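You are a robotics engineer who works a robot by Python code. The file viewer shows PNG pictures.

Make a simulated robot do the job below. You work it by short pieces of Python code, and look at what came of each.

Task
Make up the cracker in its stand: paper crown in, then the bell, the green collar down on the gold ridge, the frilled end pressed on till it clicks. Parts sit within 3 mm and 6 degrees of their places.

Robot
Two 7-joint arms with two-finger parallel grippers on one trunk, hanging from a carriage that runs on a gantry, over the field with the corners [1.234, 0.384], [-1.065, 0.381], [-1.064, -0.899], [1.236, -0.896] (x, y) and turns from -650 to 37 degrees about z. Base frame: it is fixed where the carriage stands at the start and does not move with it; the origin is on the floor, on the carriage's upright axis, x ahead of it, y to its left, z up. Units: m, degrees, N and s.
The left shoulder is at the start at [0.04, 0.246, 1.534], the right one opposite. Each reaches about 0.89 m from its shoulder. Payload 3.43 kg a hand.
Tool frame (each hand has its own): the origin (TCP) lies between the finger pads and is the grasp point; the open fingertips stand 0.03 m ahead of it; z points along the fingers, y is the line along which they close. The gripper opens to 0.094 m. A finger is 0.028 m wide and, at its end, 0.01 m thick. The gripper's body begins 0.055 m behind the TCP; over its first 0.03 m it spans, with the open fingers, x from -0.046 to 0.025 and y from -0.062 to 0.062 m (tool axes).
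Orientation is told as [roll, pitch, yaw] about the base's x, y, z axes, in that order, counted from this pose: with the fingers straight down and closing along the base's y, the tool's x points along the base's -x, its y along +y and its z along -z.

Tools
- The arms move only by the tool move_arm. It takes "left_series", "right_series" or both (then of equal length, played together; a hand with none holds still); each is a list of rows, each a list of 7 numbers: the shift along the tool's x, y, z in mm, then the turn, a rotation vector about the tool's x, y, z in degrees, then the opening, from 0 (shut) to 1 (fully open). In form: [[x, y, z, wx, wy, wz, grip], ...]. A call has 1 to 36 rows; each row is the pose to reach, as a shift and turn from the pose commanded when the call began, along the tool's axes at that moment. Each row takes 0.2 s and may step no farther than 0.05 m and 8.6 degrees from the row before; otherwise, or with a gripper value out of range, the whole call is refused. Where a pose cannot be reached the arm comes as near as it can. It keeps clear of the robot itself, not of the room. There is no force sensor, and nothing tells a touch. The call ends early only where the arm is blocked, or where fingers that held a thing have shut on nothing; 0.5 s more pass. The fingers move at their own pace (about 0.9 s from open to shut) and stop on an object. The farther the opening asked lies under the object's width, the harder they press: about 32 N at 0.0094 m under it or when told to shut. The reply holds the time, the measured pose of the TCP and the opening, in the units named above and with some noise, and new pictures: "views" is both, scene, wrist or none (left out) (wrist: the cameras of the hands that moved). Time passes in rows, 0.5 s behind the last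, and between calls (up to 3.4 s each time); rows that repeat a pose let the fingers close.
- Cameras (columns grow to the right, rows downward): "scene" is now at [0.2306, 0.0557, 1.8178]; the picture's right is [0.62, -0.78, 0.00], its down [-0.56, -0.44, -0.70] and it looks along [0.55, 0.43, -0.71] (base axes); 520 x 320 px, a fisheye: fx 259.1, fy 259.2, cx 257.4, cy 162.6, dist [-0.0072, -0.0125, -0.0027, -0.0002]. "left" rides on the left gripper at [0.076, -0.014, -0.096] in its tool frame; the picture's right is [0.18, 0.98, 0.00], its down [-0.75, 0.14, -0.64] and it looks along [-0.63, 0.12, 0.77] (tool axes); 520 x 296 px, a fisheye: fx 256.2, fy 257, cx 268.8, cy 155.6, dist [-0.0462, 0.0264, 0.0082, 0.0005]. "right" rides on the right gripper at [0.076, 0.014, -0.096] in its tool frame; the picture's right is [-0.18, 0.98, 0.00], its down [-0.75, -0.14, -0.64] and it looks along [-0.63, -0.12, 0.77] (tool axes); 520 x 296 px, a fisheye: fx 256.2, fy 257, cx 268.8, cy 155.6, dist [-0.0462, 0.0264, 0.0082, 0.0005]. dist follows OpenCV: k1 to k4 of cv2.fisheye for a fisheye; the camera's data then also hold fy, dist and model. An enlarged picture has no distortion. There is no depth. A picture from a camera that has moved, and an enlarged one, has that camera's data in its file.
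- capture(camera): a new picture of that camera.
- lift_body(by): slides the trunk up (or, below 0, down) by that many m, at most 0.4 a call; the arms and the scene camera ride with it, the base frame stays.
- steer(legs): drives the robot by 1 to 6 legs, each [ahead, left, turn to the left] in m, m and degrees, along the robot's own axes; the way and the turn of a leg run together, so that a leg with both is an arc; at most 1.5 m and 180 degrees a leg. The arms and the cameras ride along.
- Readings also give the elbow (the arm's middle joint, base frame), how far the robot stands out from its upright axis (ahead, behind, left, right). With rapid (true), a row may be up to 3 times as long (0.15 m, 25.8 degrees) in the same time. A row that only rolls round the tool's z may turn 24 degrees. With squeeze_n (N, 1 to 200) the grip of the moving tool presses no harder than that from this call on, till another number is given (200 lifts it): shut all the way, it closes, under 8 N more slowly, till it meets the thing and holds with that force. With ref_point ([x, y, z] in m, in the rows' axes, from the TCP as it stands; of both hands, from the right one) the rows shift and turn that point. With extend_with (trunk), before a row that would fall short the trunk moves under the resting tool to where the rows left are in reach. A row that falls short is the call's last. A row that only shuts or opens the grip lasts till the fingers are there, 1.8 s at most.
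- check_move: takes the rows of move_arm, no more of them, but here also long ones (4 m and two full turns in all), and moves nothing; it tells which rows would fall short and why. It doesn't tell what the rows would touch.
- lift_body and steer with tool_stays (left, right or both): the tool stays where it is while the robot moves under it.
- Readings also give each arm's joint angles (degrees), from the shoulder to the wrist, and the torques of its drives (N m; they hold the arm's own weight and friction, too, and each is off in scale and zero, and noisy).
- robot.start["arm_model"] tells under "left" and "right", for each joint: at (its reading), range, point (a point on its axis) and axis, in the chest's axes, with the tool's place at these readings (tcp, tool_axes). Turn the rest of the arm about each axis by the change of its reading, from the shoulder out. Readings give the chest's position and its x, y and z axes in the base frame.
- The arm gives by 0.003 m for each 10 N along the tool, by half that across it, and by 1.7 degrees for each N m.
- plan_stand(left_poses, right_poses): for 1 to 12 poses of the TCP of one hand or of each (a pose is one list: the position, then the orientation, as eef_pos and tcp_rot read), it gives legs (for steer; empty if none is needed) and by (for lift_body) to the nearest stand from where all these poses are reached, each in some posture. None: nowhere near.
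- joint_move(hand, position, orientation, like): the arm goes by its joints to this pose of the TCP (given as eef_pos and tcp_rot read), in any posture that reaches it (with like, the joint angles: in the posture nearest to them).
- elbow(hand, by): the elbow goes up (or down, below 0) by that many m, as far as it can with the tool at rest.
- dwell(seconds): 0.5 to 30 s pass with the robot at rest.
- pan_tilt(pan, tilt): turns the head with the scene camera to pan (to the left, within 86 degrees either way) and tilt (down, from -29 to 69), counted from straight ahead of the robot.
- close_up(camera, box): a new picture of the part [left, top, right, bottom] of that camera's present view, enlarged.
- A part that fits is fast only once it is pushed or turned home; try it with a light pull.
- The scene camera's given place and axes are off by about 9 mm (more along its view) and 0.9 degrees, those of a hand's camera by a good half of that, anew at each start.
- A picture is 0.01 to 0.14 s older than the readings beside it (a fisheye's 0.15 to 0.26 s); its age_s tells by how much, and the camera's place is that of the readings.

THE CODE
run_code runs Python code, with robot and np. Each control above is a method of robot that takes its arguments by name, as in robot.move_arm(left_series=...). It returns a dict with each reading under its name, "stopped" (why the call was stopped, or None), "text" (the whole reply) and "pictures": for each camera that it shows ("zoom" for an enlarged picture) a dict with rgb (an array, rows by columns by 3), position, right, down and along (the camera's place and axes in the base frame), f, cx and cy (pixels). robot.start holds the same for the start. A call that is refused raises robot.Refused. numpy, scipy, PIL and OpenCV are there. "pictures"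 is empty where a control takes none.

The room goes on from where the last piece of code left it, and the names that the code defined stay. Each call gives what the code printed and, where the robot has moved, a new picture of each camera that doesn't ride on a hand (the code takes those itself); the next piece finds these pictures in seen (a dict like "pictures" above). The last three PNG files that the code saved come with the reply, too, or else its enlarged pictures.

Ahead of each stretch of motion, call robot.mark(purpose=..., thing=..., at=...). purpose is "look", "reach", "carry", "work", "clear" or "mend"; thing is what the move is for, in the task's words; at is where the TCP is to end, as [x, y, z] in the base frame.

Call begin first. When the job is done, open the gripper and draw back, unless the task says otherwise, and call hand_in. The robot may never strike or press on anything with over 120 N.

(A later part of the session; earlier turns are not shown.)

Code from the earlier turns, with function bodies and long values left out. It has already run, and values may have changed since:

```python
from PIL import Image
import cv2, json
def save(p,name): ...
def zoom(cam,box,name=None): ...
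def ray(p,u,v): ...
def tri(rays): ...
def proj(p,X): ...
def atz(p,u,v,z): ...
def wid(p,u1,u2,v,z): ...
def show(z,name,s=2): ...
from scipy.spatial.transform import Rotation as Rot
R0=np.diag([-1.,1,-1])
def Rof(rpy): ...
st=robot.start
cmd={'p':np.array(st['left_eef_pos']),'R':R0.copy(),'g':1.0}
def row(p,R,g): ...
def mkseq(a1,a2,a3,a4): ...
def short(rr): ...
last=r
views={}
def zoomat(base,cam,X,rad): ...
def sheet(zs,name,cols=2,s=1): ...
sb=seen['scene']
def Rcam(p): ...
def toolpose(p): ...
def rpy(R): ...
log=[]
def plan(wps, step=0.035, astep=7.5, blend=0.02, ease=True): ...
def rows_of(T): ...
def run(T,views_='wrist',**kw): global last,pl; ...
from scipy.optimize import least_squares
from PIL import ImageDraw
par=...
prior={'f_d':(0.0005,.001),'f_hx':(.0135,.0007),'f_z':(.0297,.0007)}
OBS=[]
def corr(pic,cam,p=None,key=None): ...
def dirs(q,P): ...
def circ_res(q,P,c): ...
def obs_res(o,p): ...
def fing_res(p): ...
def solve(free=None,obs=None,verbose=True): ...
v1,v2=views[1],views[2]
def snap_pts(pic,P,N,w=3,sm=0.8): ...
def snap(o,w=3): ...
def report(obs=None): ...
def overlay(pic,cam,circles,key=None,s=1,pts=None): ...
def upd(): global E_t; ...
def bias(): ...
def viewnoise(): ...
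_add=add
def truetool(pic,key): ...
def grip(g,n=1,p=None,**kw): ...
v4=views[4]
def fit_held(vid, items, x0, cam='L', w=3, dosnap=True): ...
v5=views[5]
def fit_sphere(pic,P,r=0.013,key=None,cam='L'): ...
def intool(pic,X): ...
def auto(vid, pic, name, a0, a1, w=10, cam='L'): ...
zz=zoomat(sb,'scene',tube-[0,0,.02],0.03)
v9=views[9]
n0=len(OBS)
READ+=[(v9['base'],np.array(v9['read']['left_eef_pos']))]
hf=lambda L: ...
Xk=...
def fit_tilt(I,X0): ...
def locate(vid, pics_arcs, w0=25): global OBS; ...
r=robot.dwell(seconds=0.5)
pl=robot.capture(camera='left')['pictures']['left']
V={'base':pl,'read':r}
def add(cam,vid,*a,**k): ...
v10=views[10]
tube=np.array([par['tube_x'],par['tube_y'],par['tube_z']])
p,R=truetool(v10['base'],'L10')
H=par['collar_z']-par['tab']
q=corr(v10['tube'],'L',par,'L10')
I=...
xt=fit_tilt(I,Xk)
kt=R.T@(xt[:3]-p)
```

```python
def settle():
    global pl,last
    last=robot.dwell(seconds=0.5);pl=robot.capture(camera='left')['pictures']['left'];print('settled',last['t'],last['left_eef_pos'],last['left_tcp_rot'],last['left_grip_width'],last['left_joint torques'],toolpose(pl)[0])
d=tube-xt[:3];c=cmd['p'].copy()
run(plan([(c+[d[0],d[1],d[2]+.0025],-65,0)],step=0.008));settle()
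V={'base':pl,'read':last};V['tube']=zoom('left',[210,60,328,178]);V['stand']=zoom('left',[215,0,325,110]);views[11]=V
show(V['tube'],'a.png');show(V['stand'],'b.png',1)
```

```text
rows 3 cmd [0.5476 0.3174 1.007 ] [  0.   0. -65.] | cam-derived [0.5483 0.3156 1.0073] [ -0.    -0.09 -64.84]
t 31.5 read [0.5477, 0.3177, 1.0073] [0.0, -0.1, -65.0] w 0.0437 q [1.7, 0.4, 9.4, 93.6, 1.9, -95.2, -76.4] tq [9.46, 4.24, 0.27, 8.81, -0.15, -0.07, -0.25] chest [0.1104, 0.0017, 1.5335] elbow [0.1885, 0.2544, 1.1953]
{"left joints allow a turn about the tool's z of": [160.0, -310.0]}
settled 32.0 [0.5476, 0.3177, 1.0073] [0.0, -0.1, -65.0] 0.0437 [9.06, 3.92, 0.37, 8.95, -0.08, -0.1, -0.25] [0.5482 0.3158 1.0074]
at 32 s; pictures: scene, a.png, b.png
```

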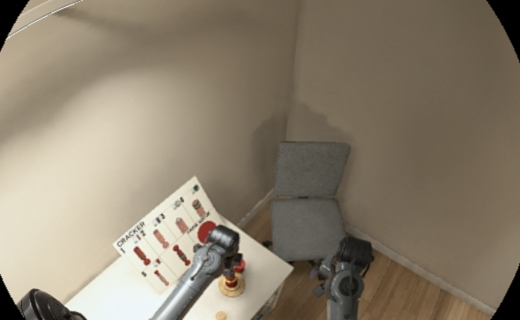

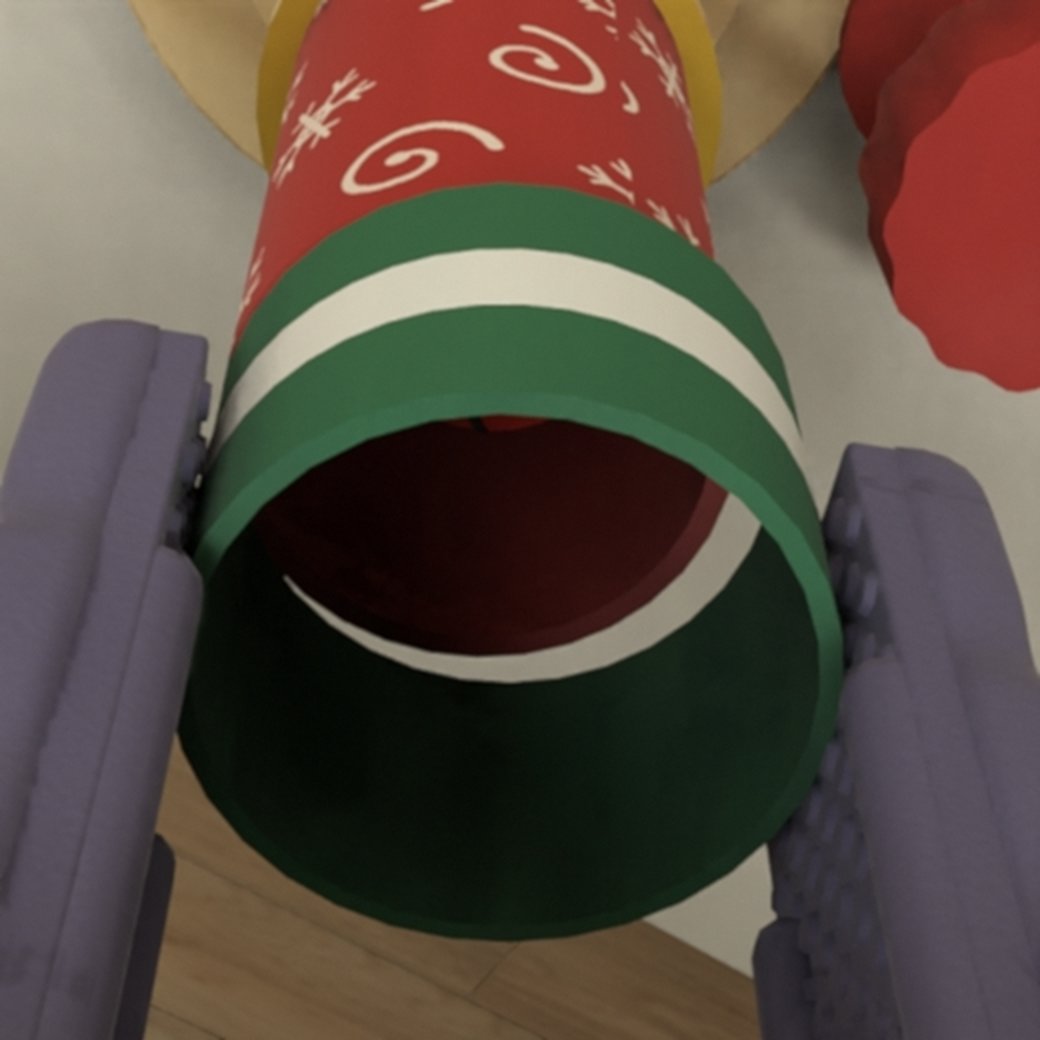

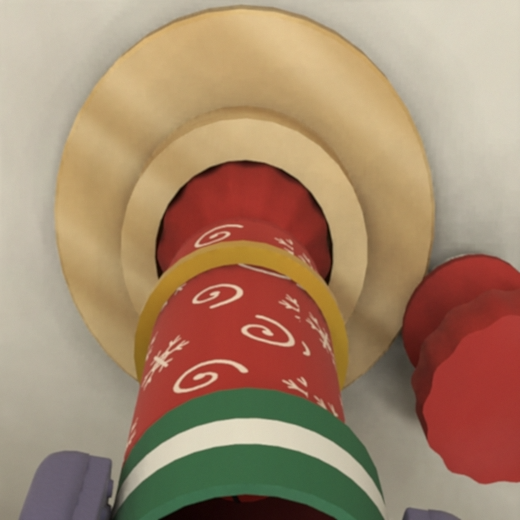

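```python
v=views[11]
p,R=locate(11,[(v['tube'],'tubeO',hf([(305,595),(350,625),(410,648),(480,657),(560,645),(630,612),(690,560),(722,508)])),
 (v['stand'],'sockO',[(133,310),(121,248),(158,156),(245,119),(330,156),(368,248),(354,308)]),(v['stand'],'sockI',[(156,250),(181,187),(245,160),(307,187),(333,252)])])
Xk=p+R@kt;d=tube-Xk;print('offset',d)
am=st['arm_model']['left']
def fk(qd):
    Rr=np.eye(3);t=np.zeros(3)
    for a,a0,pt_,ax in zip(qd,am['at'],am['point'],am['axis']):
        ax=np.array(ax)/np.linalg.norm(ax);Rj=Rot.from_rotvec(ax*np.radians(a-a0)).as_matrix();pt_=np.array(pt_)
        t=t+Rr@(pt_-Rj@pt_);Rr=Rr@Rj
    return Rr@am['tcp']+t,Rr@R0
for i in (1,2,3,4,5,6,7,8,9,10,11):
    rd=views[i]['read'];print(i,fk(rd['left_joint angles'])[0]+rd['chest position'],rd['left_eef_pos'],toolpose(views[i]['base'])[0],truetool(views[i]['base'],f'L{i}')[0])
for l in log: print(l[0],(l[4]-l[0])*1000)
```

```text
[('L11', 'tubeO', 0.5), ('L11', 'sockO', 0.2), ('L11', 'sockI', 0.2)]
tool [0.5471 0.3159 1.0078] [  0.0442  -0.0586 -64.8402] bias [-0.0005 -0.0015  0.0008]
offset [-0.0019 -0.0011 -0.0023]
1 [0.5248 0.4661 1.0999] [0.5238, 0.4655, 1.0988] [0.5218 0.4659 1.1005] [0.5223 0.4653 1.1004]
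2 [0.5409 0.4298 1.0103] [0.5403, 0.4281, 1.01] [0.5394 0.4286 1.0095] [0.5403 0.4288 1.01  ]
3 [0.5413 0.4329 0.8714] [0.5408, 0.433, 0.872] [0.5397 0.4313 0.8715] [0.5379 0.4311 0.8708]
4 [0.5457 0.3173 1.0538] [0.5437, 0.3157, 1.0526] [0.5455 0.3166 1.0537] [0.5439 0.3188 1.0542]
5 [0.5459 0.3164 0.9983] [0.5448, 0.3163, 0.9983] [0.545  0.314  0.9975] [0.5442 0.3151 0.998 ]
6 [0.3523 0.2865 0.8349] [0.3509, 0.2843, 0.835] [0.351  0.2843 0.8341] [0.3503 0.2823 0.8325]
7 [0.5436 0.3185 1.0083] [0.5438, 0.3182, 1.009] [0.5416 0.318  1.0084] [0.5419 0.3169 1.0071]
8 [0.5077 0.2253 0.8387] [0.5076, 0.2251, 0.8386] [0.5077 0.2245 0.8387] [0.5072 0.2234 0.8404]
9 [0.5454 0.3163 1.0167] [0.5438, 0.3166, 1.0161] [0.5443 0.3152 1.0169] [0.543  0.3121 1.02  ]
10 [0.5456 0.3165 1.0169] [0.5437, 0.3166, 1.016] [0.5442 0.3153 1.0168] [0.544  0.315  1.0165]
11 [0.5489 0.3171 1.0083] [0.5476, 0.3177, 1.0073] [0.5482 0.3158 1.0074] [0.5471 0.3159 1.0078]
[0.54 0.43 1.01] [ 0.3 -1.9  0. ]
[0.5394 0.4317 0.8729] [ 1.4342  1.3287 -0.9111]
[0.5413 0.4297 0.8729] [-0.4072 -1.1713 -0.7111]
[0.545  0.3183 1.0536] [-1.3052 -2.6358 -0.9923]
[0.5451 0.3171 0.9987] [-0.2481 -0.9363 -0.2877]
[0.5451 0.3171 0.9987] [-0.3481 -0.8363 -0.3877]
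[0.3523 0.2844 0.8346] [-1.3994 -0.143   0.4379]
[0.3523 0.2844 0.8346] [-1.2994 -0.343   0.2379]
[0.5447 0.3183 1.0096] [-0.9204 -0.0667 -0.6335]
[0.5464 0.3198 1.0014] [-1.4804 -0.2839 -0.1192]
[0.5464 0.3198 1.0014] [-1.3804 -0.1839 -0.1192]
[0.509  0.2271 0.8382] [-1.3936 -1.9955  0.4225]
[0.509  0.2271 0.8382] [-1.1936 -1.9955  0.3225]
[0.5464 0.3176 1.0155] [-2.6244 -0.9866  0.5848]
[0.5476 0.3174 1.007 ] [0.1067 0.2965 0.2978]
at 32 s; pictures: none, as the robot has not moved
```

```python
def track(vid,prev):
    # follow the edges of an earlier view into a new one
    V={'base':pl,'read':last};V['tube']=zoom('left',[210,60,328,178]);V['stand']=zoom('left',[215,0,325,110]);views[vid]=V
    return V
c=cmd['p'].copy()
run(np.array([np.r_[c+[-.0018,-.001,-.0005],0,0,-65,0]]));settle()
V=track(12,11);show(V['tube'],'a.png');show(V['stand'],'b.png',1)
```

```text
rows 1 cmd [0.5458 0.3164 1.0065] [  0.   0. -65.] | cam-derived [0.546  0.3152 1.0069] [ -0.    -0.23 -64.94]
t 32.7 read [0.5457, 0.3156, 1.0074] [0.0, -0.1, -65.0] w 0.0437 q [1.3, 0.3, 9.3, 93.7, 1.9, -95.1, -76.3] tq [9.45, 3.32, 0.3, 8.82, -0.11, -0.17, -0.28] chest [0.1104, 0.0017, 1.5335] elbow [0.1913, 0.2561, 1.1942]
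{"left joints allow a turn about the tool's z of": [160.0, -310.0]}
settled 33.2 [0.5458, 0.3155, 1.0075] [0.0, -0.1, -65.0] 0.0437 [9.4, 3.72, 0.18, 8.94, -0.12, -0.09, -0.27] [0.546  0.3151 1.0069]
at 33 s; pictures: scene, a.png, b.png
```

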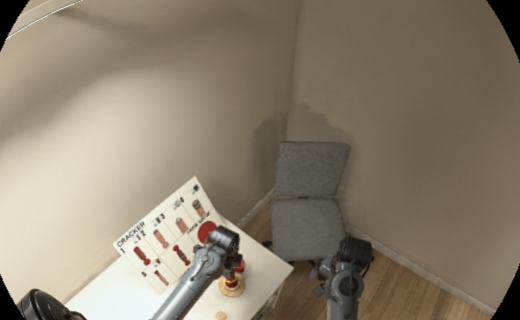

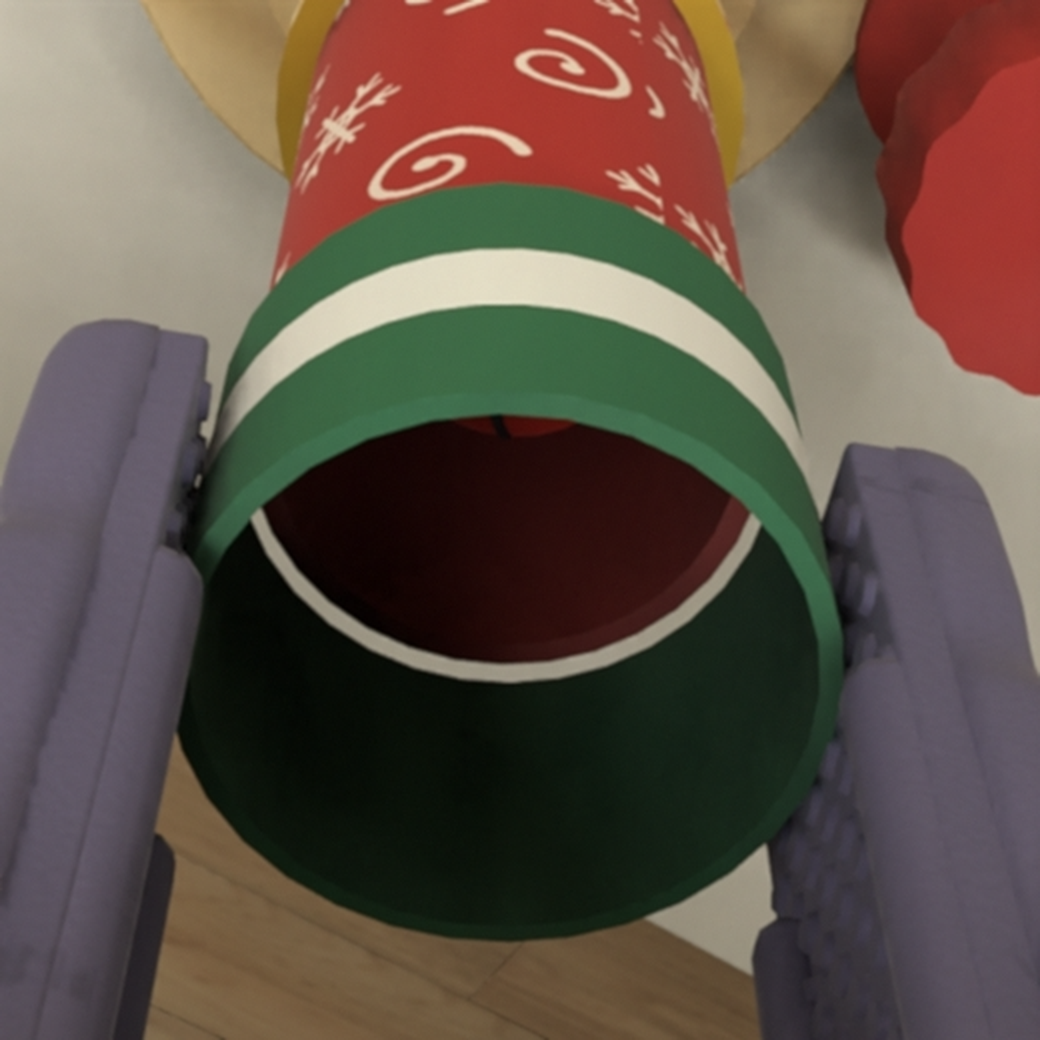

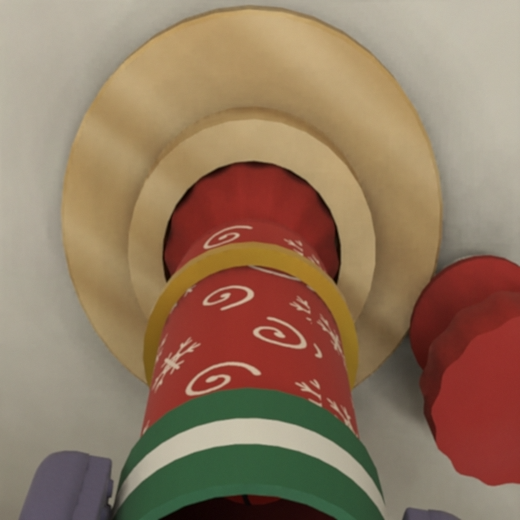

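```python
v=views[12]
p,R=locate(12,[(v['tube'],'tubeO',hf([(270,525),(310,582),(365,628),(430,654),(510,663),(590,650),(660,618),(715,570),(745,522)])),
 (v['stand'],'sockO',[(140,310),(128,248),(165,156),(252,119),(337,156),(376,248),(361,308)]),(v['stand'],'sockI',[(163,250),(188,188),(252,161),(315,188),(341,252)])])
Xk=p+R@kt;d=tube-Xk;print('offset',d)
if np.hypot(*d[:2])<0.0006:
    c=cmd['p'].copy()
    robot.mark(purpose='carry',thing='green collar',at=[p[0],p[1],0.941])
    run(np.array([np.r_[c+[0,0,-dz],0,0,-65,0] for dz in(.002,.004,.006)]))
    V=track(13,12);show(V['tube'],'a.png');show(V['stand'],'b.png',1)
```

```text
[('L12', 'tubeO', 0.2), ('L12', 'sockO', 0.3), ('L12', 'sockI', 0.2)]
tool [0.5451 0.315  1.0072] [  0.064   -0.1845 -64.9371] bias [-0.0007 -0.0014  0.0007]
offset [ 0.     -0.0001 -0.0017]
rows 3 cmd [0.5458 0.3164 1.0005] [  0.   0. -65.] | cam-derived [0.544  0.3145 1.0006] [  0.    -0.15 -64.9 ]
t 34.0 read [0.5446, 0.3149, 1.0015] [0.0, -0.1, -65.0] w 0.0437 q [1.3, 0.3, 9.3, 93.0, 1.9, -94.3, -76.3] tq [8.95, 3.55, 0.48, 9.0, -0.14, -0.03, -0.28] chest [0.1103, 0.0017, 1.5335] elbow [0.1887, 0.2533, 1.1953]
{"left joints allow a turn about the tool's z of": [160.0, -310.0]}
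at 34 s; pictures: scene, a.png, b.png
```

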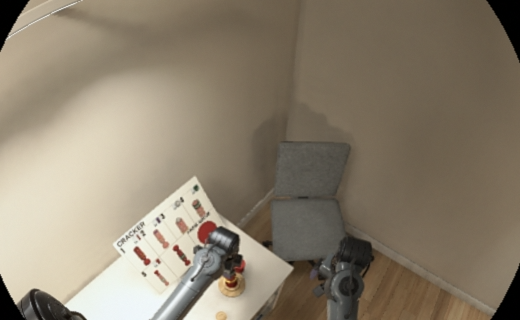

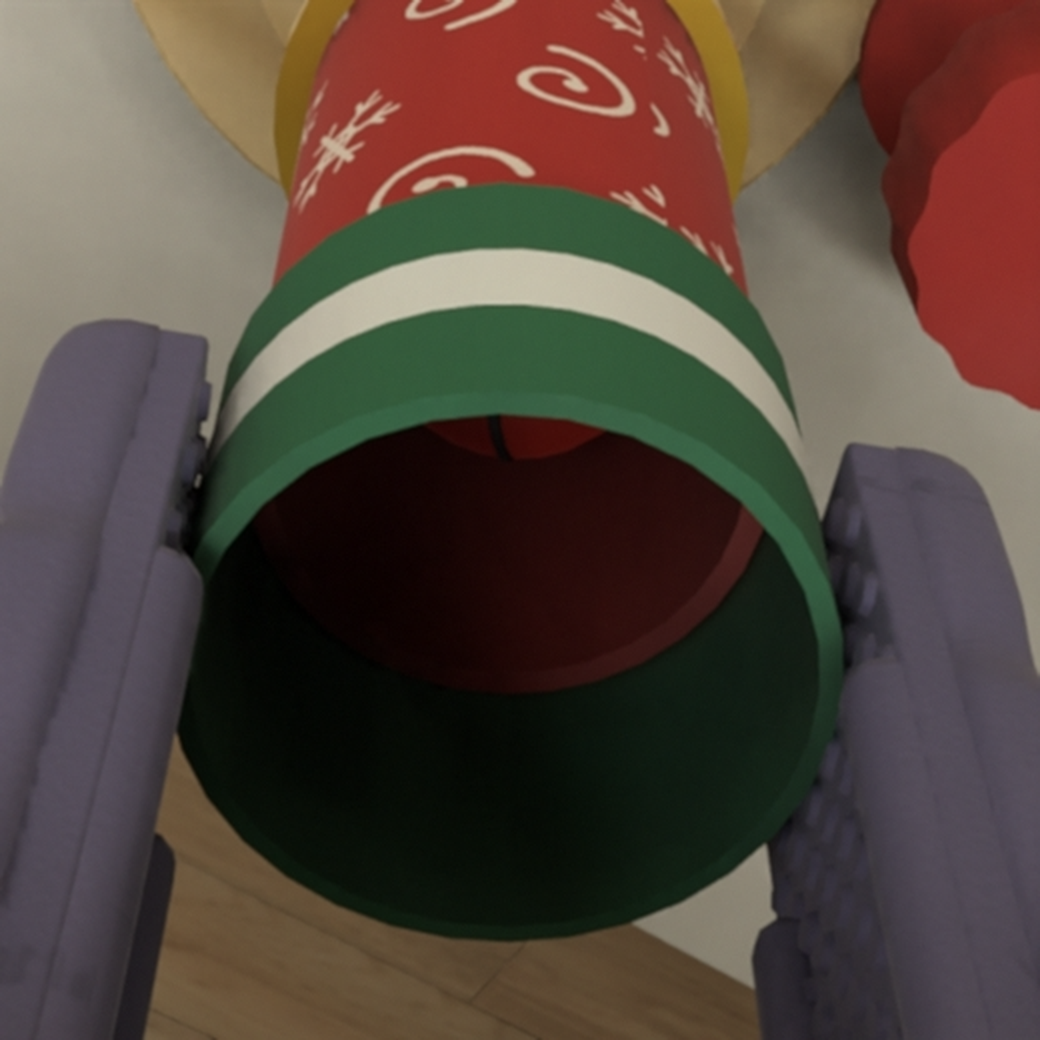

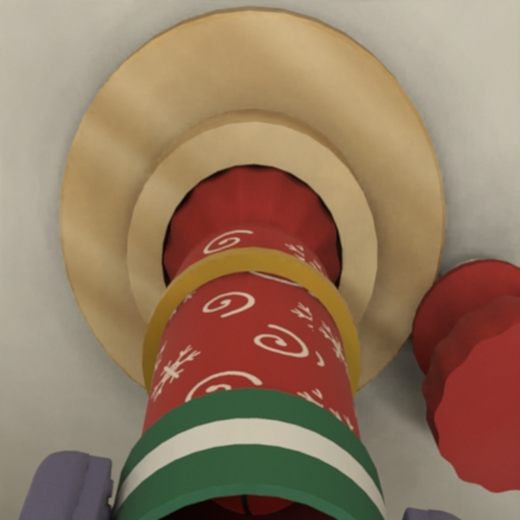

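```python
c=cmd['p'].copy()
run(plan([(c+[0.0005,0.0002,-.0605],-65,0)],step=0.011))
V=track(14,13);V['in']=zoom('left',[200,90,330,220]);V['s']=zoomat(sb,'scene',tube-[0,0,.05],0.06)
sheet([V['tube'],V['stand'],V['in'],V['s']],'a.png')
```

```text
rows 8 cmd [0.5463 0.3166 0.94  ] [  0.   0. -65.] | cam-derived [0.5465 0.3158 0.9408] [  0.    -0.17 -64.97]
t 35.9 read [0.5462, 0.3153, 0.9406] [0.0, -0.1, -65.0] w 0.0437 q [2.5, 0.2, 9.8, 82.0, 1.0, -84.5, -75.9] tq [8.79, 3.48, 0.59, 8.76, -0.13, 0.1, -0.26] chest [0.1103, 0.0017, 1.5335] elbow [0.1932, 0.2538, 1.1971]
{"left joints allow a turn about the tool's z of": [210.0, -130.0]}
at 36 s; pictures: scene, a.png
```

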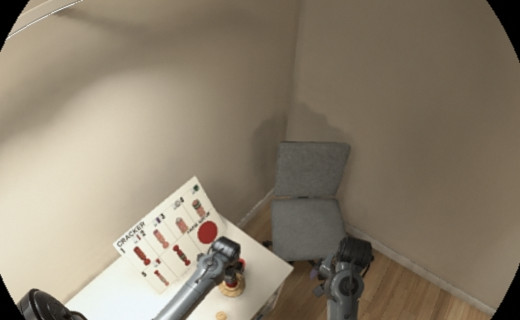

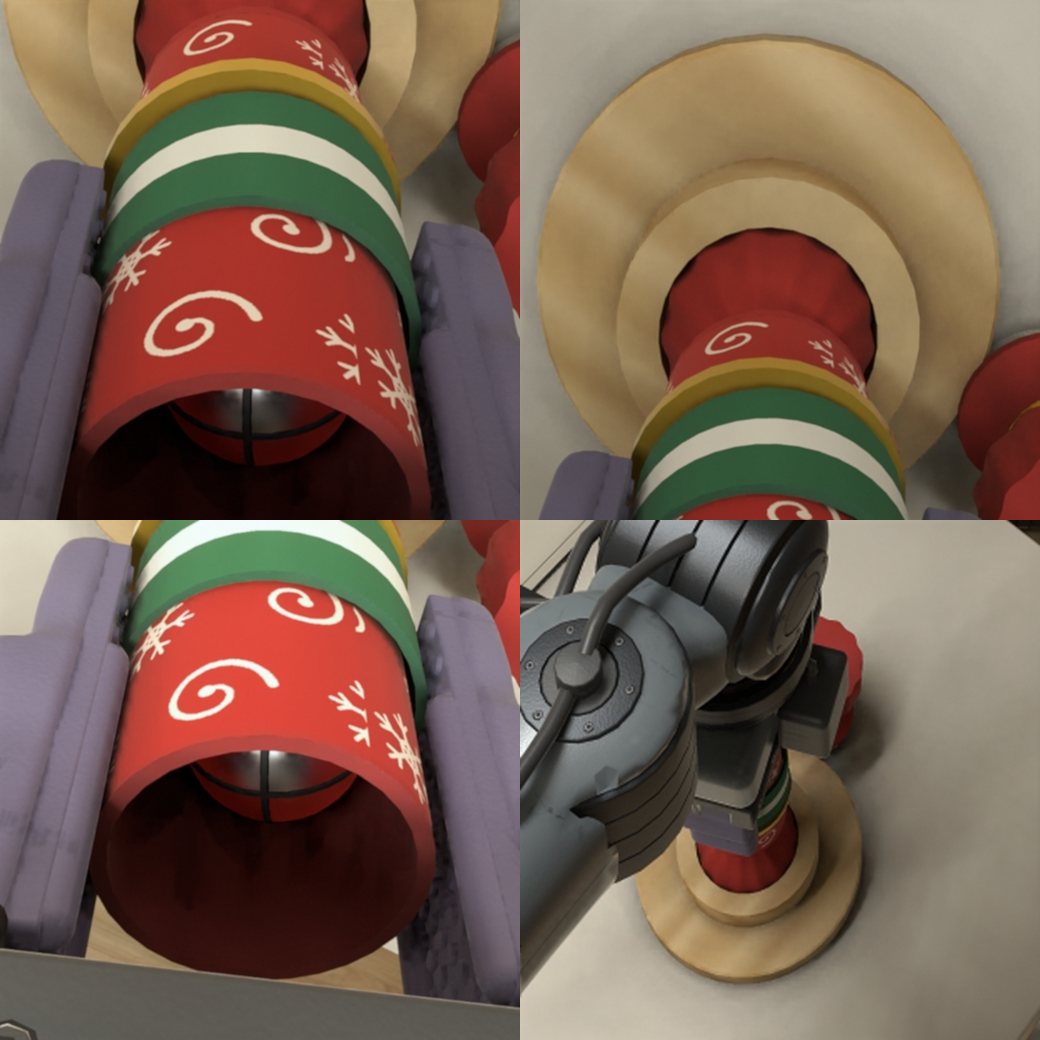

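```python
def wire(pic,cam,key,p,R,boxes,s=2):
    q=corr(pic,cam,par,key);im=Image.fromarray(pic['rgb']).resize((520*s,520*s),Image.LANCZOS);dr=ImageDraw.Draw(im)
    for (xs,ys,zs),col in boxes:
        C=np.array([[x,y,z] for x in xs for y in ys for z in zs]);uv=(proj(q,p+C@R.T)+.5)*s-.5
        for i in range(8):
            for k in(1,2,4):
                if not i&k: dr.line([*uv[i],*uv[i|k]],fill=col)
    return im
boxes=[(((-.025,.025),(-.052,.052),(-.055,-.10)),(0,255,255)),(((-.046,-.025),(-.02,.02),(-.075,-.105)),(255,255,0))]
p4,R4=truetool(v4['base'],'L4');wire(v4['s'],'S','S1',p4,R4,boxes).save('a.png')
p14,R14=toolpose(views[14]['base']);wire(views[14]['s'],'S','S1',p14,R14,boxes).save('b.png')
fr=np.array([par['frill_x'],par['frill_y'],par['frill_z']])
for o in OBS:
    if o['name']=='frillTips':
        q=corr(o['pic'],'L',par,o['key']);D=dirs(q,o['P']);X_=q['position']+D*((fr[2]-q['position'][2])/D[:,2])[:,None];a=np.arctan2(X_[:,1]-fr[1],X_[:,0]-fr[0]);m=np.exp(14j*a).mean();print(o['key'],np.degrees(a).round(0),np.degrees(np.angle(m))/14,abs(m))
zb=zoom('left',[238,36,304,102]);views[14]['bot']=zb
sheet([overlay(v2['frill'],'L',[(fr[0],fr[1],par['tab'],.0175),(fr[0],fr[1],par['tab']+.014,.02),(fr[0],fr[1],fr[2]-.014,.024)],'L2'),overlay(v1['frill'],'L',[(fr[0],fr[1],par['tab'],.0175),(fr[0],fr[1],par['tab']+.014,.02),(fr[0],fr[1],fr[2]-.014,.024)],'L1'),zb,zoomat(pl,'left',fr-[0,0,.035],.045)],'c.png')
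```

```text
L4 [  62.   35.   15.  -11.  -38.  -67.  -88. -115. -144. -167.  166.  141.
  114.   91.] 12.437490301823228 0.880926805508655
L5 [  66.   38.   17.   -9.  -37.  -67.  -88. -115. -145. -169.  163.  139.
  114.   93.] 12.854131205797987 0.812382362585092
L9 [  91.   63.   40.   11.  -13.  -41.  -64.  -90. -121. -139. -167.  172.
  144.  118.] -12.577184061707252 0.8519207233009594
at 36 s; pictures: a.png, b.png, c.png
```

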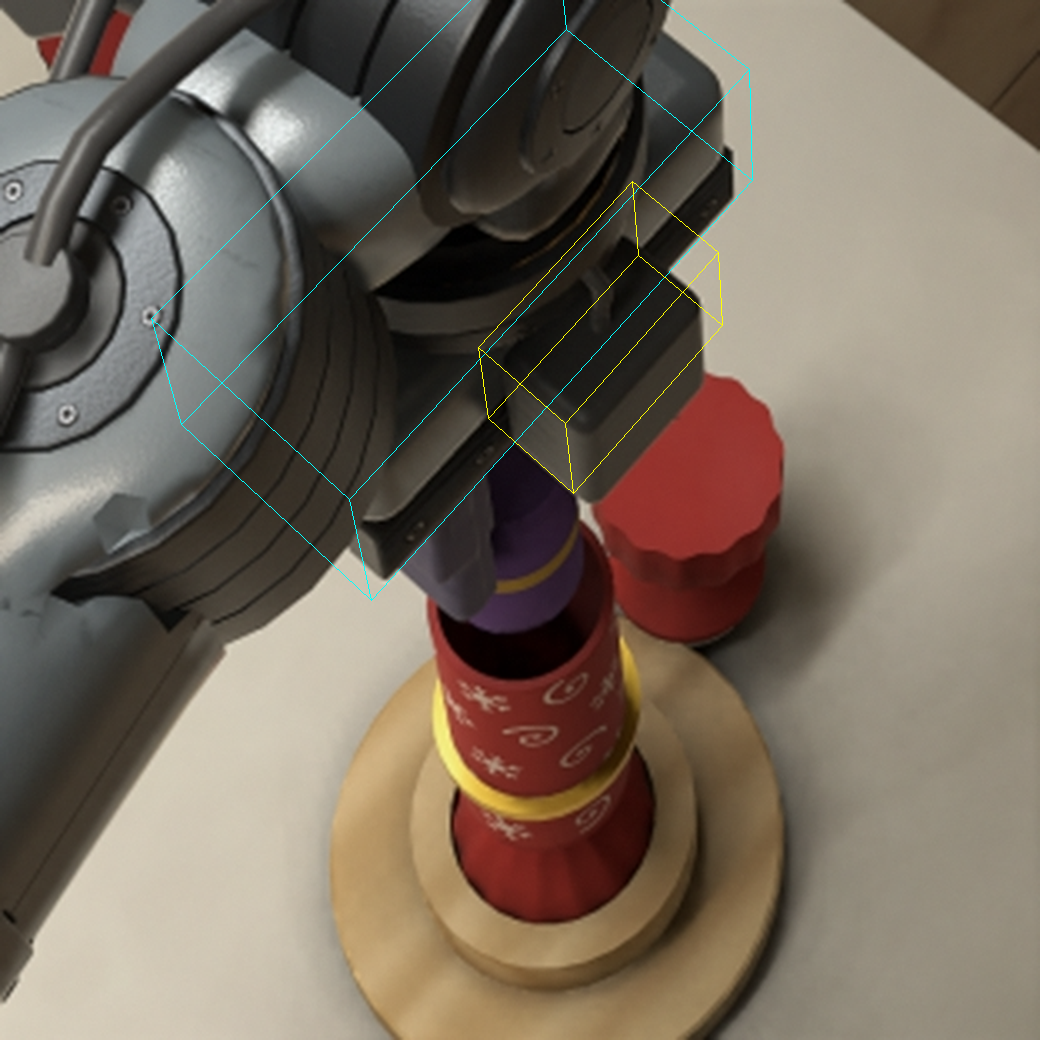

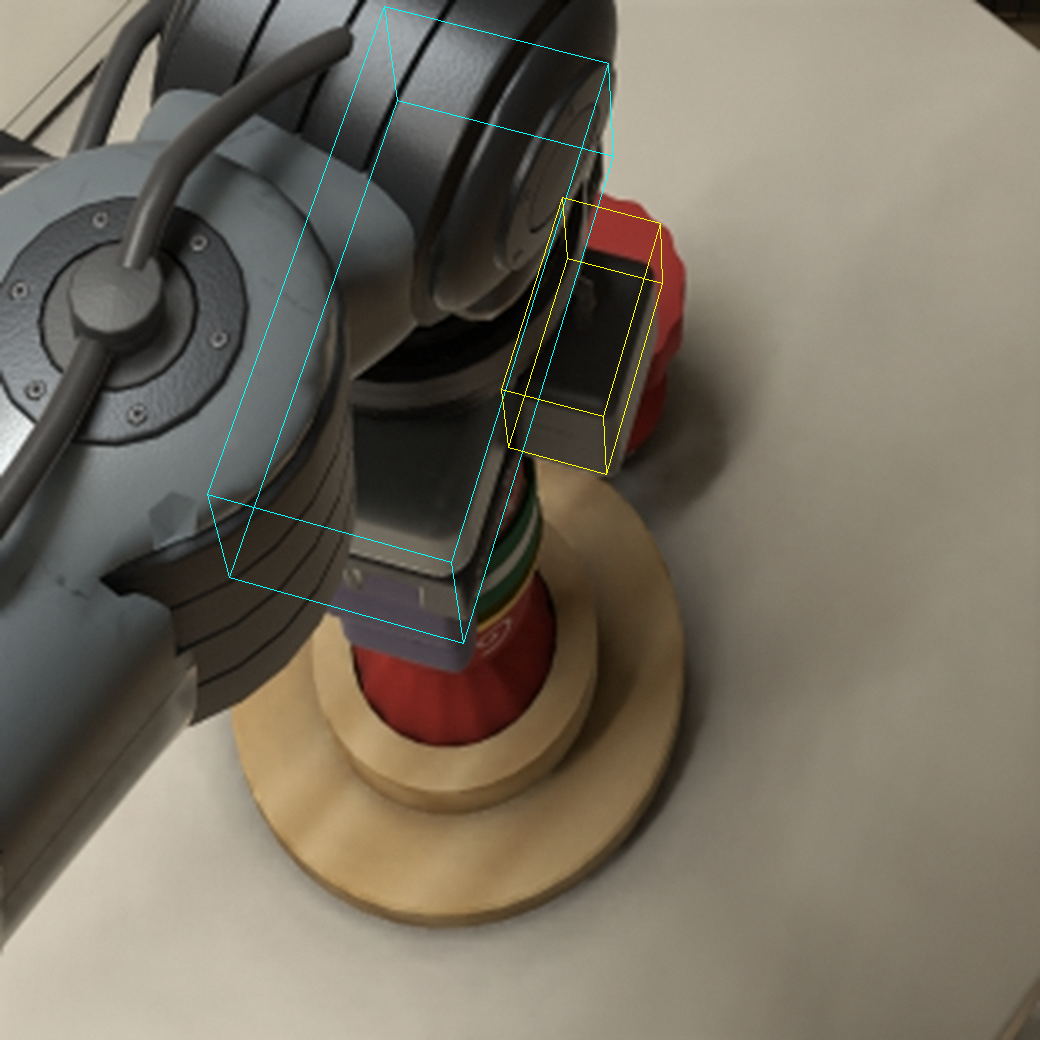

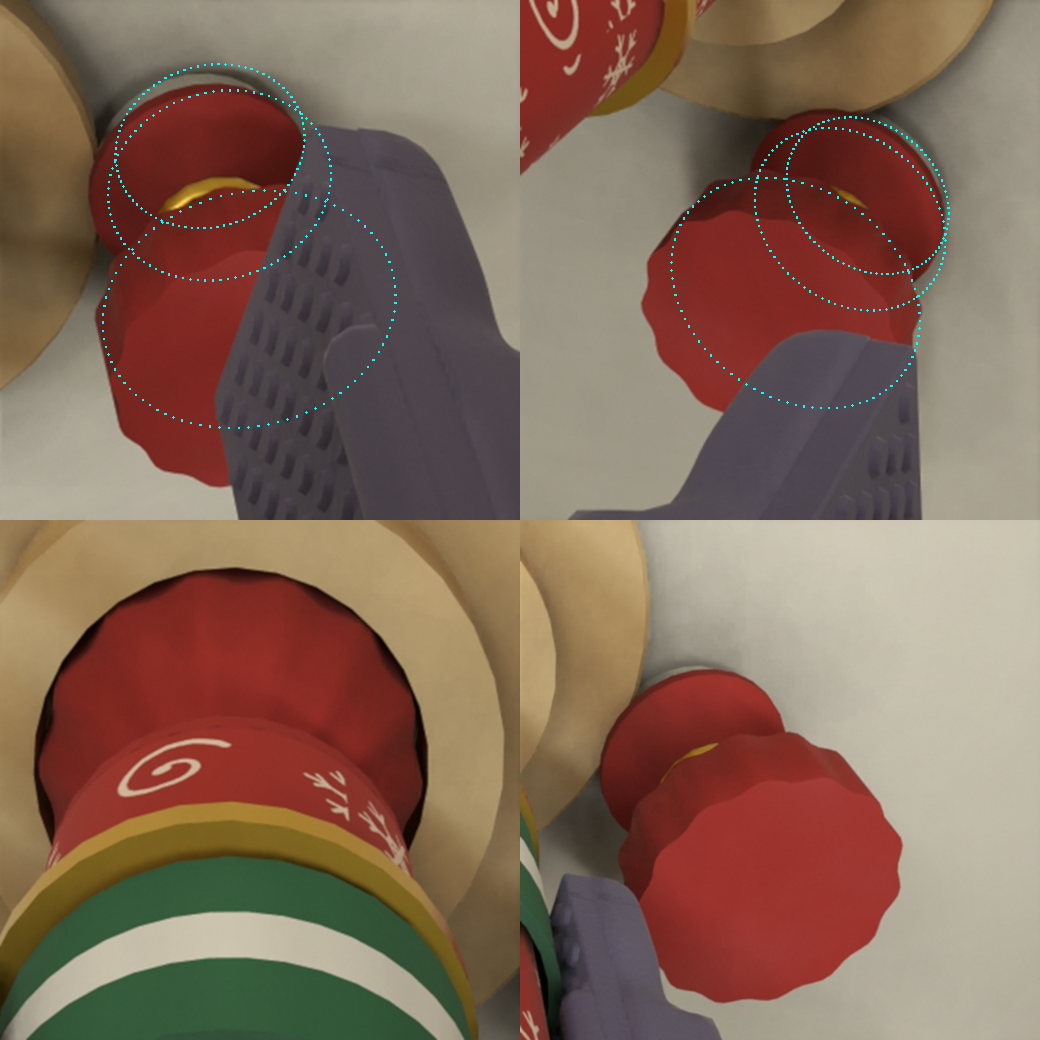

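```python
v14=views[14];v14['frill']=zoomat(pl,'left',fr-[0,0,.035],.045)
p14,R14=locate(14,[(v14['stand'],'sockO',np.array([(635,400),(617,325),(662,220),(768,175),(875,220),(919,325),(903,400)])-[520,0]),(v14['stand'],'sockI',np.array([(659,335),(690,260),(768,228),(846,260),(879,340)])-[520,0]),
 (v14['in'],'tubeI',np.array([(108,840),(145,785),(210,755),(275,749),(340,765),(392,803),(417,860)])-[0,520])])
Xb=fit_sphere(v14['in'],np.array([(196,770),(210,795),(235,814),(290,820),(320,808),(345,788)])-[0,520],key='L14');print('bell',Xb,'tube',tube)
print('bell cross',tri([ray(corr(v14['in'],'L',par,'L14'),265,797-520),ray(corr(zz,'S',par,'S1'),433/2,530/2)]))
A=lambda L,o=(0,0):np.array(L,float)-o
FO=[(v14['frill'],'L14','tips',A([(870,795),(902,845),(901,884),(879,937),(830,981),(773,999),(722,1002),(671,987),(722,790),(777,780),(829,781)],(520,520))),
(v14['frill'],'L14','fl',A([(612,815),(600,775),(612,725),(650,688),(700,670),(750,682),(780,715)],(520,520))),
(v14['frill'],'L14','pl',A([(660,676),(680,667),(700,666)],(520,520))),
(v2['frill'],'L2','fl',A([(100,240),(89,190),(108,140),(150,101),(205,84),(260,93),(298,126)])),(v2['frill'],'L2','pl',A([(118,118),(150,88),(200,73),(245,80)])),(v2['frill'],'L2','tips',A([(122,435),(160,472),(215,486)])),
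(v1['frill'],'L1','fl',A([(751,170),(772,127),(820,109),(880,124),(925,170),(945,225),(932,270)],(520,0))),(v1['frill'],'L1','pl',A([(885,118),(915,142),(937,182)],(520,0))),
(v9['frill'],'L9','fl',A([(640,280),(630,240),(650,190),(690,158),(730,150),(770,164),(786,183)],(520,0))),
(v4['frill'],'L4','fl',A([(642,330),(633,295),(648,240),(685,205),(725,195),(758,207)],(520,0))),
(v5['frill'],'L5','fl',A([(108,855),(95,810),(112,762),(150,727),(190,718),(222,731)],(0,520))),
(v4['s'],'S1','fl',hf([(630,605),(660,633),(700,640),(740,620),(764,578)]))]
FO+=[(o['pic'],o['key'],'tips',o['P']) for o in OBS if o['name']=='frillTips']
from scipy.interpolate import CubicSpline
def snap_curve(pic,P,w=3):
    s=np.r_[0,np.cumsum(np.linalg.norm(np.diff(P,axis=0),axis=1))];cs=CubicSpline(s,P);u=np.linspace(0,s[-1],4*len(P));t=cs(u,1);t/=np.linalg.norm(t,axis=1)[:,None]
    S=snap_pts(pic,cs(u),t[:,::-1]*[1,-1],w);return S if len(S)>4 else P
FI=[(corr(pic,k[0],par,k),n,snap_curve(pic,P) if n!='tips' else P) for pic,k,n,P in FO]
def body_res(q,P,X,w,dz,r_):
    Rr=cv2.Rodrigues(np.array([w[0],w[1],0.]))[0];q2=dict(q);q2['position']=Rr.T@(q['position']-X)
    for k in('right','down','along'):q2[k]=Rr.T@q[k]
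    return circ_res(q2,P,[0,0,dz,r_])[0]
def ff(x):
    g={'tips':(0,x[5]),'fl':(x[6],x[7]),'pl':(x[8],x[9])}
    return [body_res(q,P,x[:3],x[3:5],*g[n]) for q,n,P in FI]
s=least_squares(lambda x:np.concatenate(ff(x)),[*fr,0,0,.024,-.053,.02,-.066,.0175],x_scale=1e-3,loss='soft_l1');FX=s.x
print(FX,np.degrees(FX[3:5]),np.sqrt(np.diag(np.linalg.inv(s.jac.T@s.jac))));print([(o[1],o[2],round(float(np.sqrt(np.mean(e**2))),1)) for o,e in zip(FO,ff(FX))])
# lobes of the lower frill
q=corr(v14['bot'],'L',par,'L14')
for uv in [(39,770),(52,690),(110,610),(205,572),(325,590),(415,707),(424,790)]:
    X_=atz(q,uv[0],uv[1]-520,par['stand_z']+.015);print(round(np.degrees(np.arctan2(X_[1]-tube[1],X_[0]-tube[0])),1),round(np.hypot(X_[0]-tube[0],X_[1]-tube[1]),4))
aa=np.radians(np.linspace(10,220,1050));rr_=np.linspace(.027,.012,300);Ag,Rg=np.meshgrid(aa,rr_)
Zg=par['stand_z']+.015+np.clip(.0235-Rg,0,1)*1.2
uv=proj(q,np.stack([tube[0]+Rg*np.cos(Ag),tube[1]+Rg*np.sin(Ag),Zg],-1).reshape(-1,3)).reshape(300,1050,2).astype(np.float32)
im=cv2.remap(v14['bot']['rgb'],uv[...,0],uv[...,1],cv2.INTER_CUBIC);Image.fromarray(np.clip(im*1.7,0,255).astype(np.uint8)).save('a.png')
```

```text
[('L14', 'sockO', 0.3), ('L14', 'sockI', 0.2), ('L14', 'tubeI', 0.3)]
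tool [0.546  0.3148 0.9431] [  0.056   -0.1174 -64.9748] bias [-0.0003 -0.0018  0.0031]
bell [0.55   0.3112 0.9297] tube [0.544  0.3171 0.9661]
bell cross (array([0.5432, 0.3163, 0.9518]), [np.float64(1.5), np.float64(1.5)])
[ 0.6161  0.3388  0.8678 -0.0211  0.043   0.0238 -0.0581  0.0202 -0.0667
  0.0175] [-1.2076  2.463 ] [0.0001 0.0001 0.0004 0.0022 0.0031 0.0001 0.0003 0.     0.0008 0.0004]
[('L14', 'tips', 3.2), ('L14', 'fl', 0.7), ('L14', 'pl', 0.5), ('L2', 'fl', 1.3), ('L2', 'pl', 0.3), ('L2', 'tips', 1.6), ('L1', 'fl', 1.0), ('L1', 'pl', 1.7), ('L9', 'fl', 0.5), ('L4', 'fl', 0.3), ('L5', 'fl', 0.3), ('S1', 'fl', 1.4), ('L4', 'tips', 1.4), ('L5', 'tips', 2.6), ('L9', 'tips', 2.5)]
-143.7 0.0245
-167.9 0.0241
162.9 0.0239
132.8 0.0234
97.3 0.0241
53.6 0.0242
28.8 0.025
at 36 s; pictures: a.png
```

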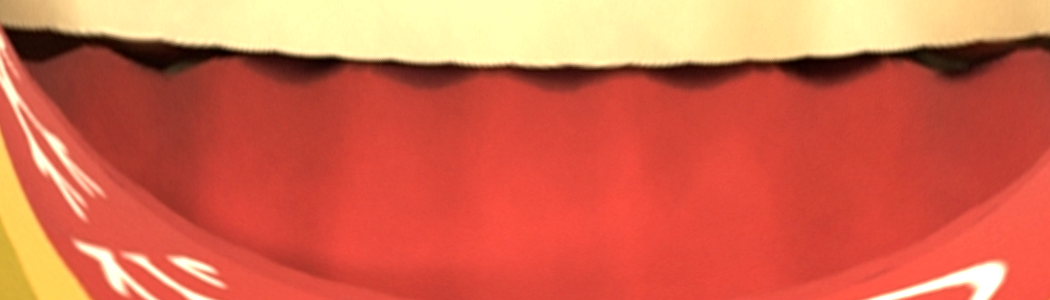

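```python
Rtilt=cv2.Rodrigues(np.array([FX[3],FX[4],0.]))[0];ax=Rtilt[:,2]
Rg=Rtilt@Rof([0,0,-152]);ag=rpy(Rg);print(ag)
b=np.array([-.001,-.0018,0.0003]);tgt=FX[:3]+ax*0.010;c=cmd['p'].copy()
g0=cmd['g'];cmd['g']=.72
T=plan([([c[0],c[1],1.012],-100,.72),([c[0]+.03,c[1]+.01,1.022],-125,.72),(tgt-b+ax*.125,ag+[0,0,6],.72),(tgt-b+ax*.08,ag,.72),(tgt-b,ag,.72)],step=0.025,blend=0.015)
cmd['g']=g0
ck=robot.check_move(left_series=rows_of(T))['text'];print(ck);print(T)
T2=np.r_[T[::2],T[-1:],[np.r_[tgt-b+ax*.18,ag,0]],[np.r_[tube[:2],1.062,0,0,-133.4,0]],[np.r_[tube[:2],1.02,0,0,-133.4,0]]]
print(robot.check_move(left_series=rows_of(T2))['text'])
```

```text
[  -0.0902   -2.7417 -151.9978]
every row is in reach
[[   0.5463    0.3166    0.946     0.        0.      -67.897     0.72  ]
 [   0.5463    0.3166    0.9579    0.        0.      -73.6909    0.72  ]
 [   0.5463    0.3166    0.9728    0.        0.      -80.9333    0.72  ]
 [   0.5463    0.3166    0.9877    0.        0.      -88.1758    0.72  ]
 [   0.5463    0.3166    1.0026    0.        0.      -95.4182    0.72  ]
 [   0.5497    0.3177    1.0128    0.        0.     -102.6606    0.72  ]
 [   0.5582    0.3206    1.016     0.        0.     -109.9031    0.72  ]
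 [   0.5669    0.3235    1.0189    0.        0.     -117.1455    0.72  ]
 [   0.5764    0.3267    1.0207   -0.0035   -0.1077 -124.3859    0.72  ]
 [   0.5909    0.3319    1.0158   -0.0283   -0.86   -131.5869    0.72  ]
 [   0.6069    0.3377    1.0091   -0.0591   -1.7977 -138.7683    0.72  ]
 [   0.621     0.3428    0.998    -0.0869   -2.6436 -145.9316    0.72  ]
 [   0.6217    0.3429    0.974    -0.0902   -2.7417 -149.7891    0.72  ]
 [   0.6207    0.3424    0.9499   -0.0902   -2.7417 -151.8787    0.72  ]
 [   0.6196    0.3419    0.9258   -0.0902   -2.7417 -151.9978    0.72  ]
 [   0.6186    0.3414    0.9016   -0.0902   -2.7417 -151.9978    0.72  ]
 [   0.6179    0.341     0.8856   -0.0902   -2.7417 -151.9978    0.72  ]
 [   0.6175    0.3408    0.8775   -0.0902   -2.7417 -151.9978    0.72  ]]
every row is in reach
at 36 s; pictures: scene
```

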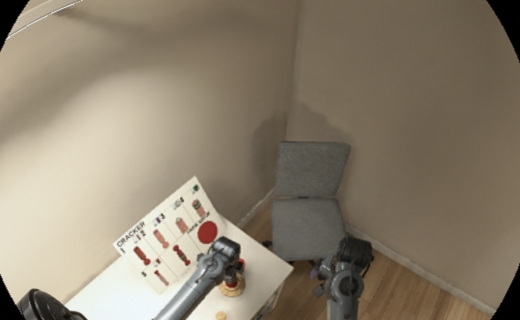

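```python
robot.mark(purpose='clear',thing='green collar',at=[0.546,0.315,0.941])
grip(.72)
a=zoom('left',[210,60,328,178])
robot.mark(purpose='reach',thing='frilled end',at=tgt.tolist())
run(T)
V={'base':pl,'read':last};V['frill']=zoom('left',[195,45,345,195]);V['fl']=zoom('left',[230,45,310,125]);V['s']=zoomat(sb,'scene',tube+[.03,0.01,-.04],0.07);views[15]=V
sheet([a,V['frill'],V['fl'],V['s']],'a.png')
```

```text
rows 1 cmd [0.5463 0.3166 0.94  ] [  0.   0. -65.] | cam-derived [0.5465 0.3158 0.9405] [  0.03  -0.17 -64.97]
t 36.7 read [0.5461, 0.3154, 0.9404] [0.0, -0.1, -65.0] w 0.0678 q [2.5, 0.2, 9.8, 82.0, 1.0, -84.4, -75.9] tq [8.91, 3.72, 0.07, 8.92, -0.12, -0.11, -0.25] chest [0.1104, 0.0017, 1.5335] elbow [0.1932, 0.2538, 1.1971]
{"left joints allow a turn about the tool's z of": [210.0, -130.0]}
rows 18 cmd [0.6175 0.3408 0.8775] [  -0.0902   -2.7417 -151.9978] | cam-derived [0.6181 0.3361 0.8758] [   0.13   -2.91 -151.99]
t 41.4 read [0.6179, 0.3393, 0.8765] [0.1, -2.8, -152.1] w 0.0678 q [24.8, 10.6, 2.8, 40.0, -24.1, -66.3, -137.4] tq [13.68, 5.57, 1.67, 8.02, -0.12, -0.17, -0.25] chest [0.1104, 0.0017, 1.5332] elbow [0.3157, 0.312, 1.2432]
{"left joints allow a turn about the tool's z of": [160.0, -360.0]}
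at 41 s; pictures: scene, a.png
```

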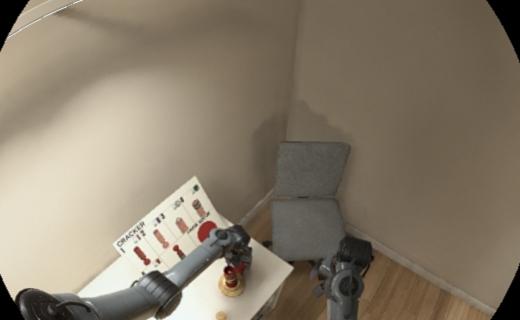

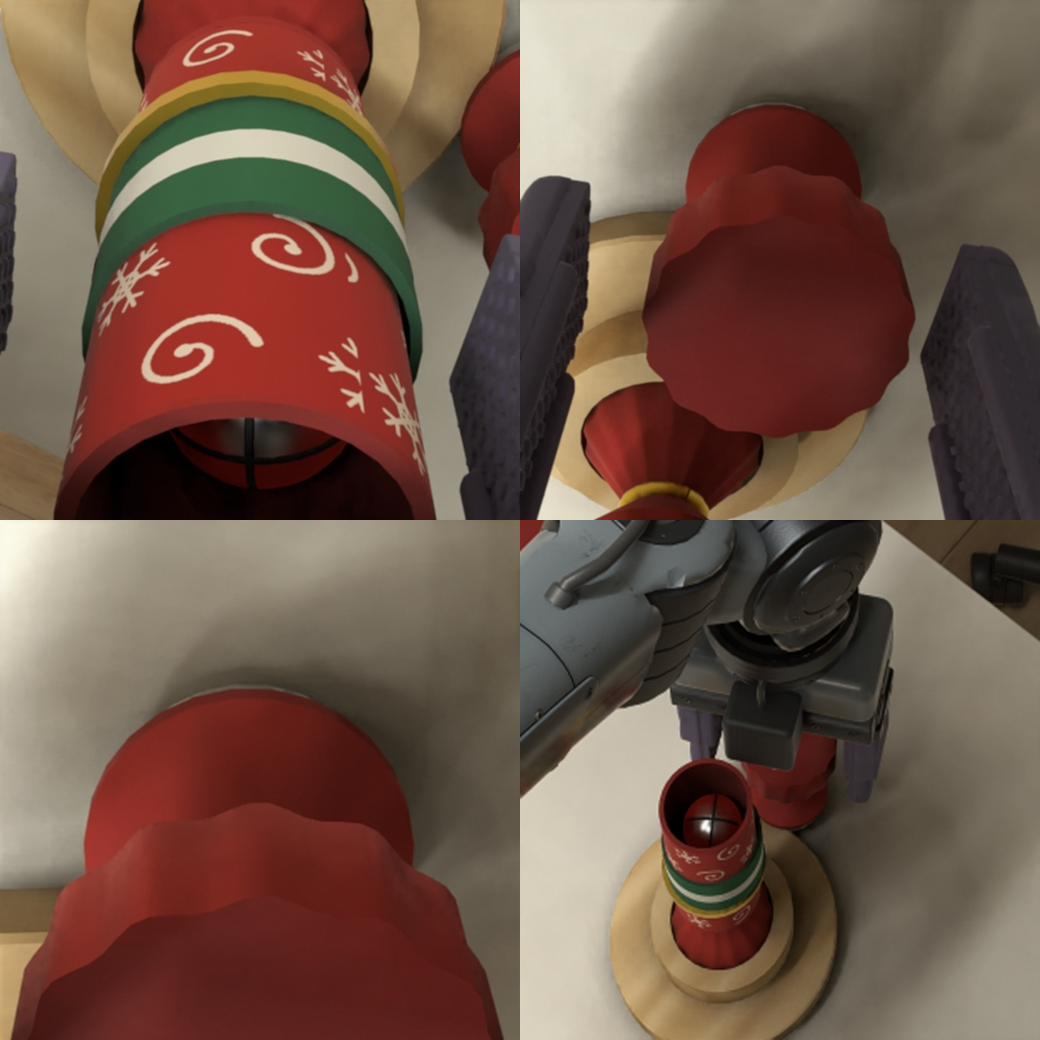

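```python
v15=views[15]
F15=[(corr(v15['frill'],'L'),'tips',A([(915,318),(908,367),(880,405),(831,430),(776,437),(718,426),(675,399),(647,355),(644,310),(712,232),(775,216),(835,225)],(520,0))),
(corr(v15['fl'],'L'),'fl',snap_curve(v15['fl'],A([(85,860),(91,795),(125,742),(180,703),(250,689),(320,700),(372,738),(405,790),(414,850)],(0,520))))]
def fit_frill(F,x0):
    g={'tips':(0,FX[5]),'fl':(FX[6],FX[7]),'pl':(FX[8],FX[9])}
    f=lambda x:[body_res(q,P,x[:3],x[3:5],*g[n]) for q,n,P in F]
    s=least_squares(lambda x:np.concatenate(f(x)),x0,x_scale=1e-3,loss='soft_l1')
    print('frill',s.x[:3],np.degrees(s.x[3:]),[round(float(np.sqrt(np.mean(e**2))),2) for e in f(s.x)]);return s.x
x=fit_frill(F15,FX[:5]);p,R=toolpose(v15['base'])
print('top in tool',R.T@(x[:3]-p),'axis in tool',R.T@cv2.Rodrigues(np.r_[x[3:],0])[0][:,2])
zs=zoomat(sb,'scene',tube-[0,0,.05],0.03)
sheet([overlay(zs,'S',['tubeI','sockI',(tube[0],tube[1],.931,.0223)],'S1',1)],'a.png',1,2)
```

```text
frill [0.6194 0.3344 0.8667] [-0.8871  3.9326] [1.24, 0.6]
top in tool [0.0008 0.002  0.0091] axis in tool [ 0.0171  0.0208 -0.9996]
at 41 s; pictures: a.png
```

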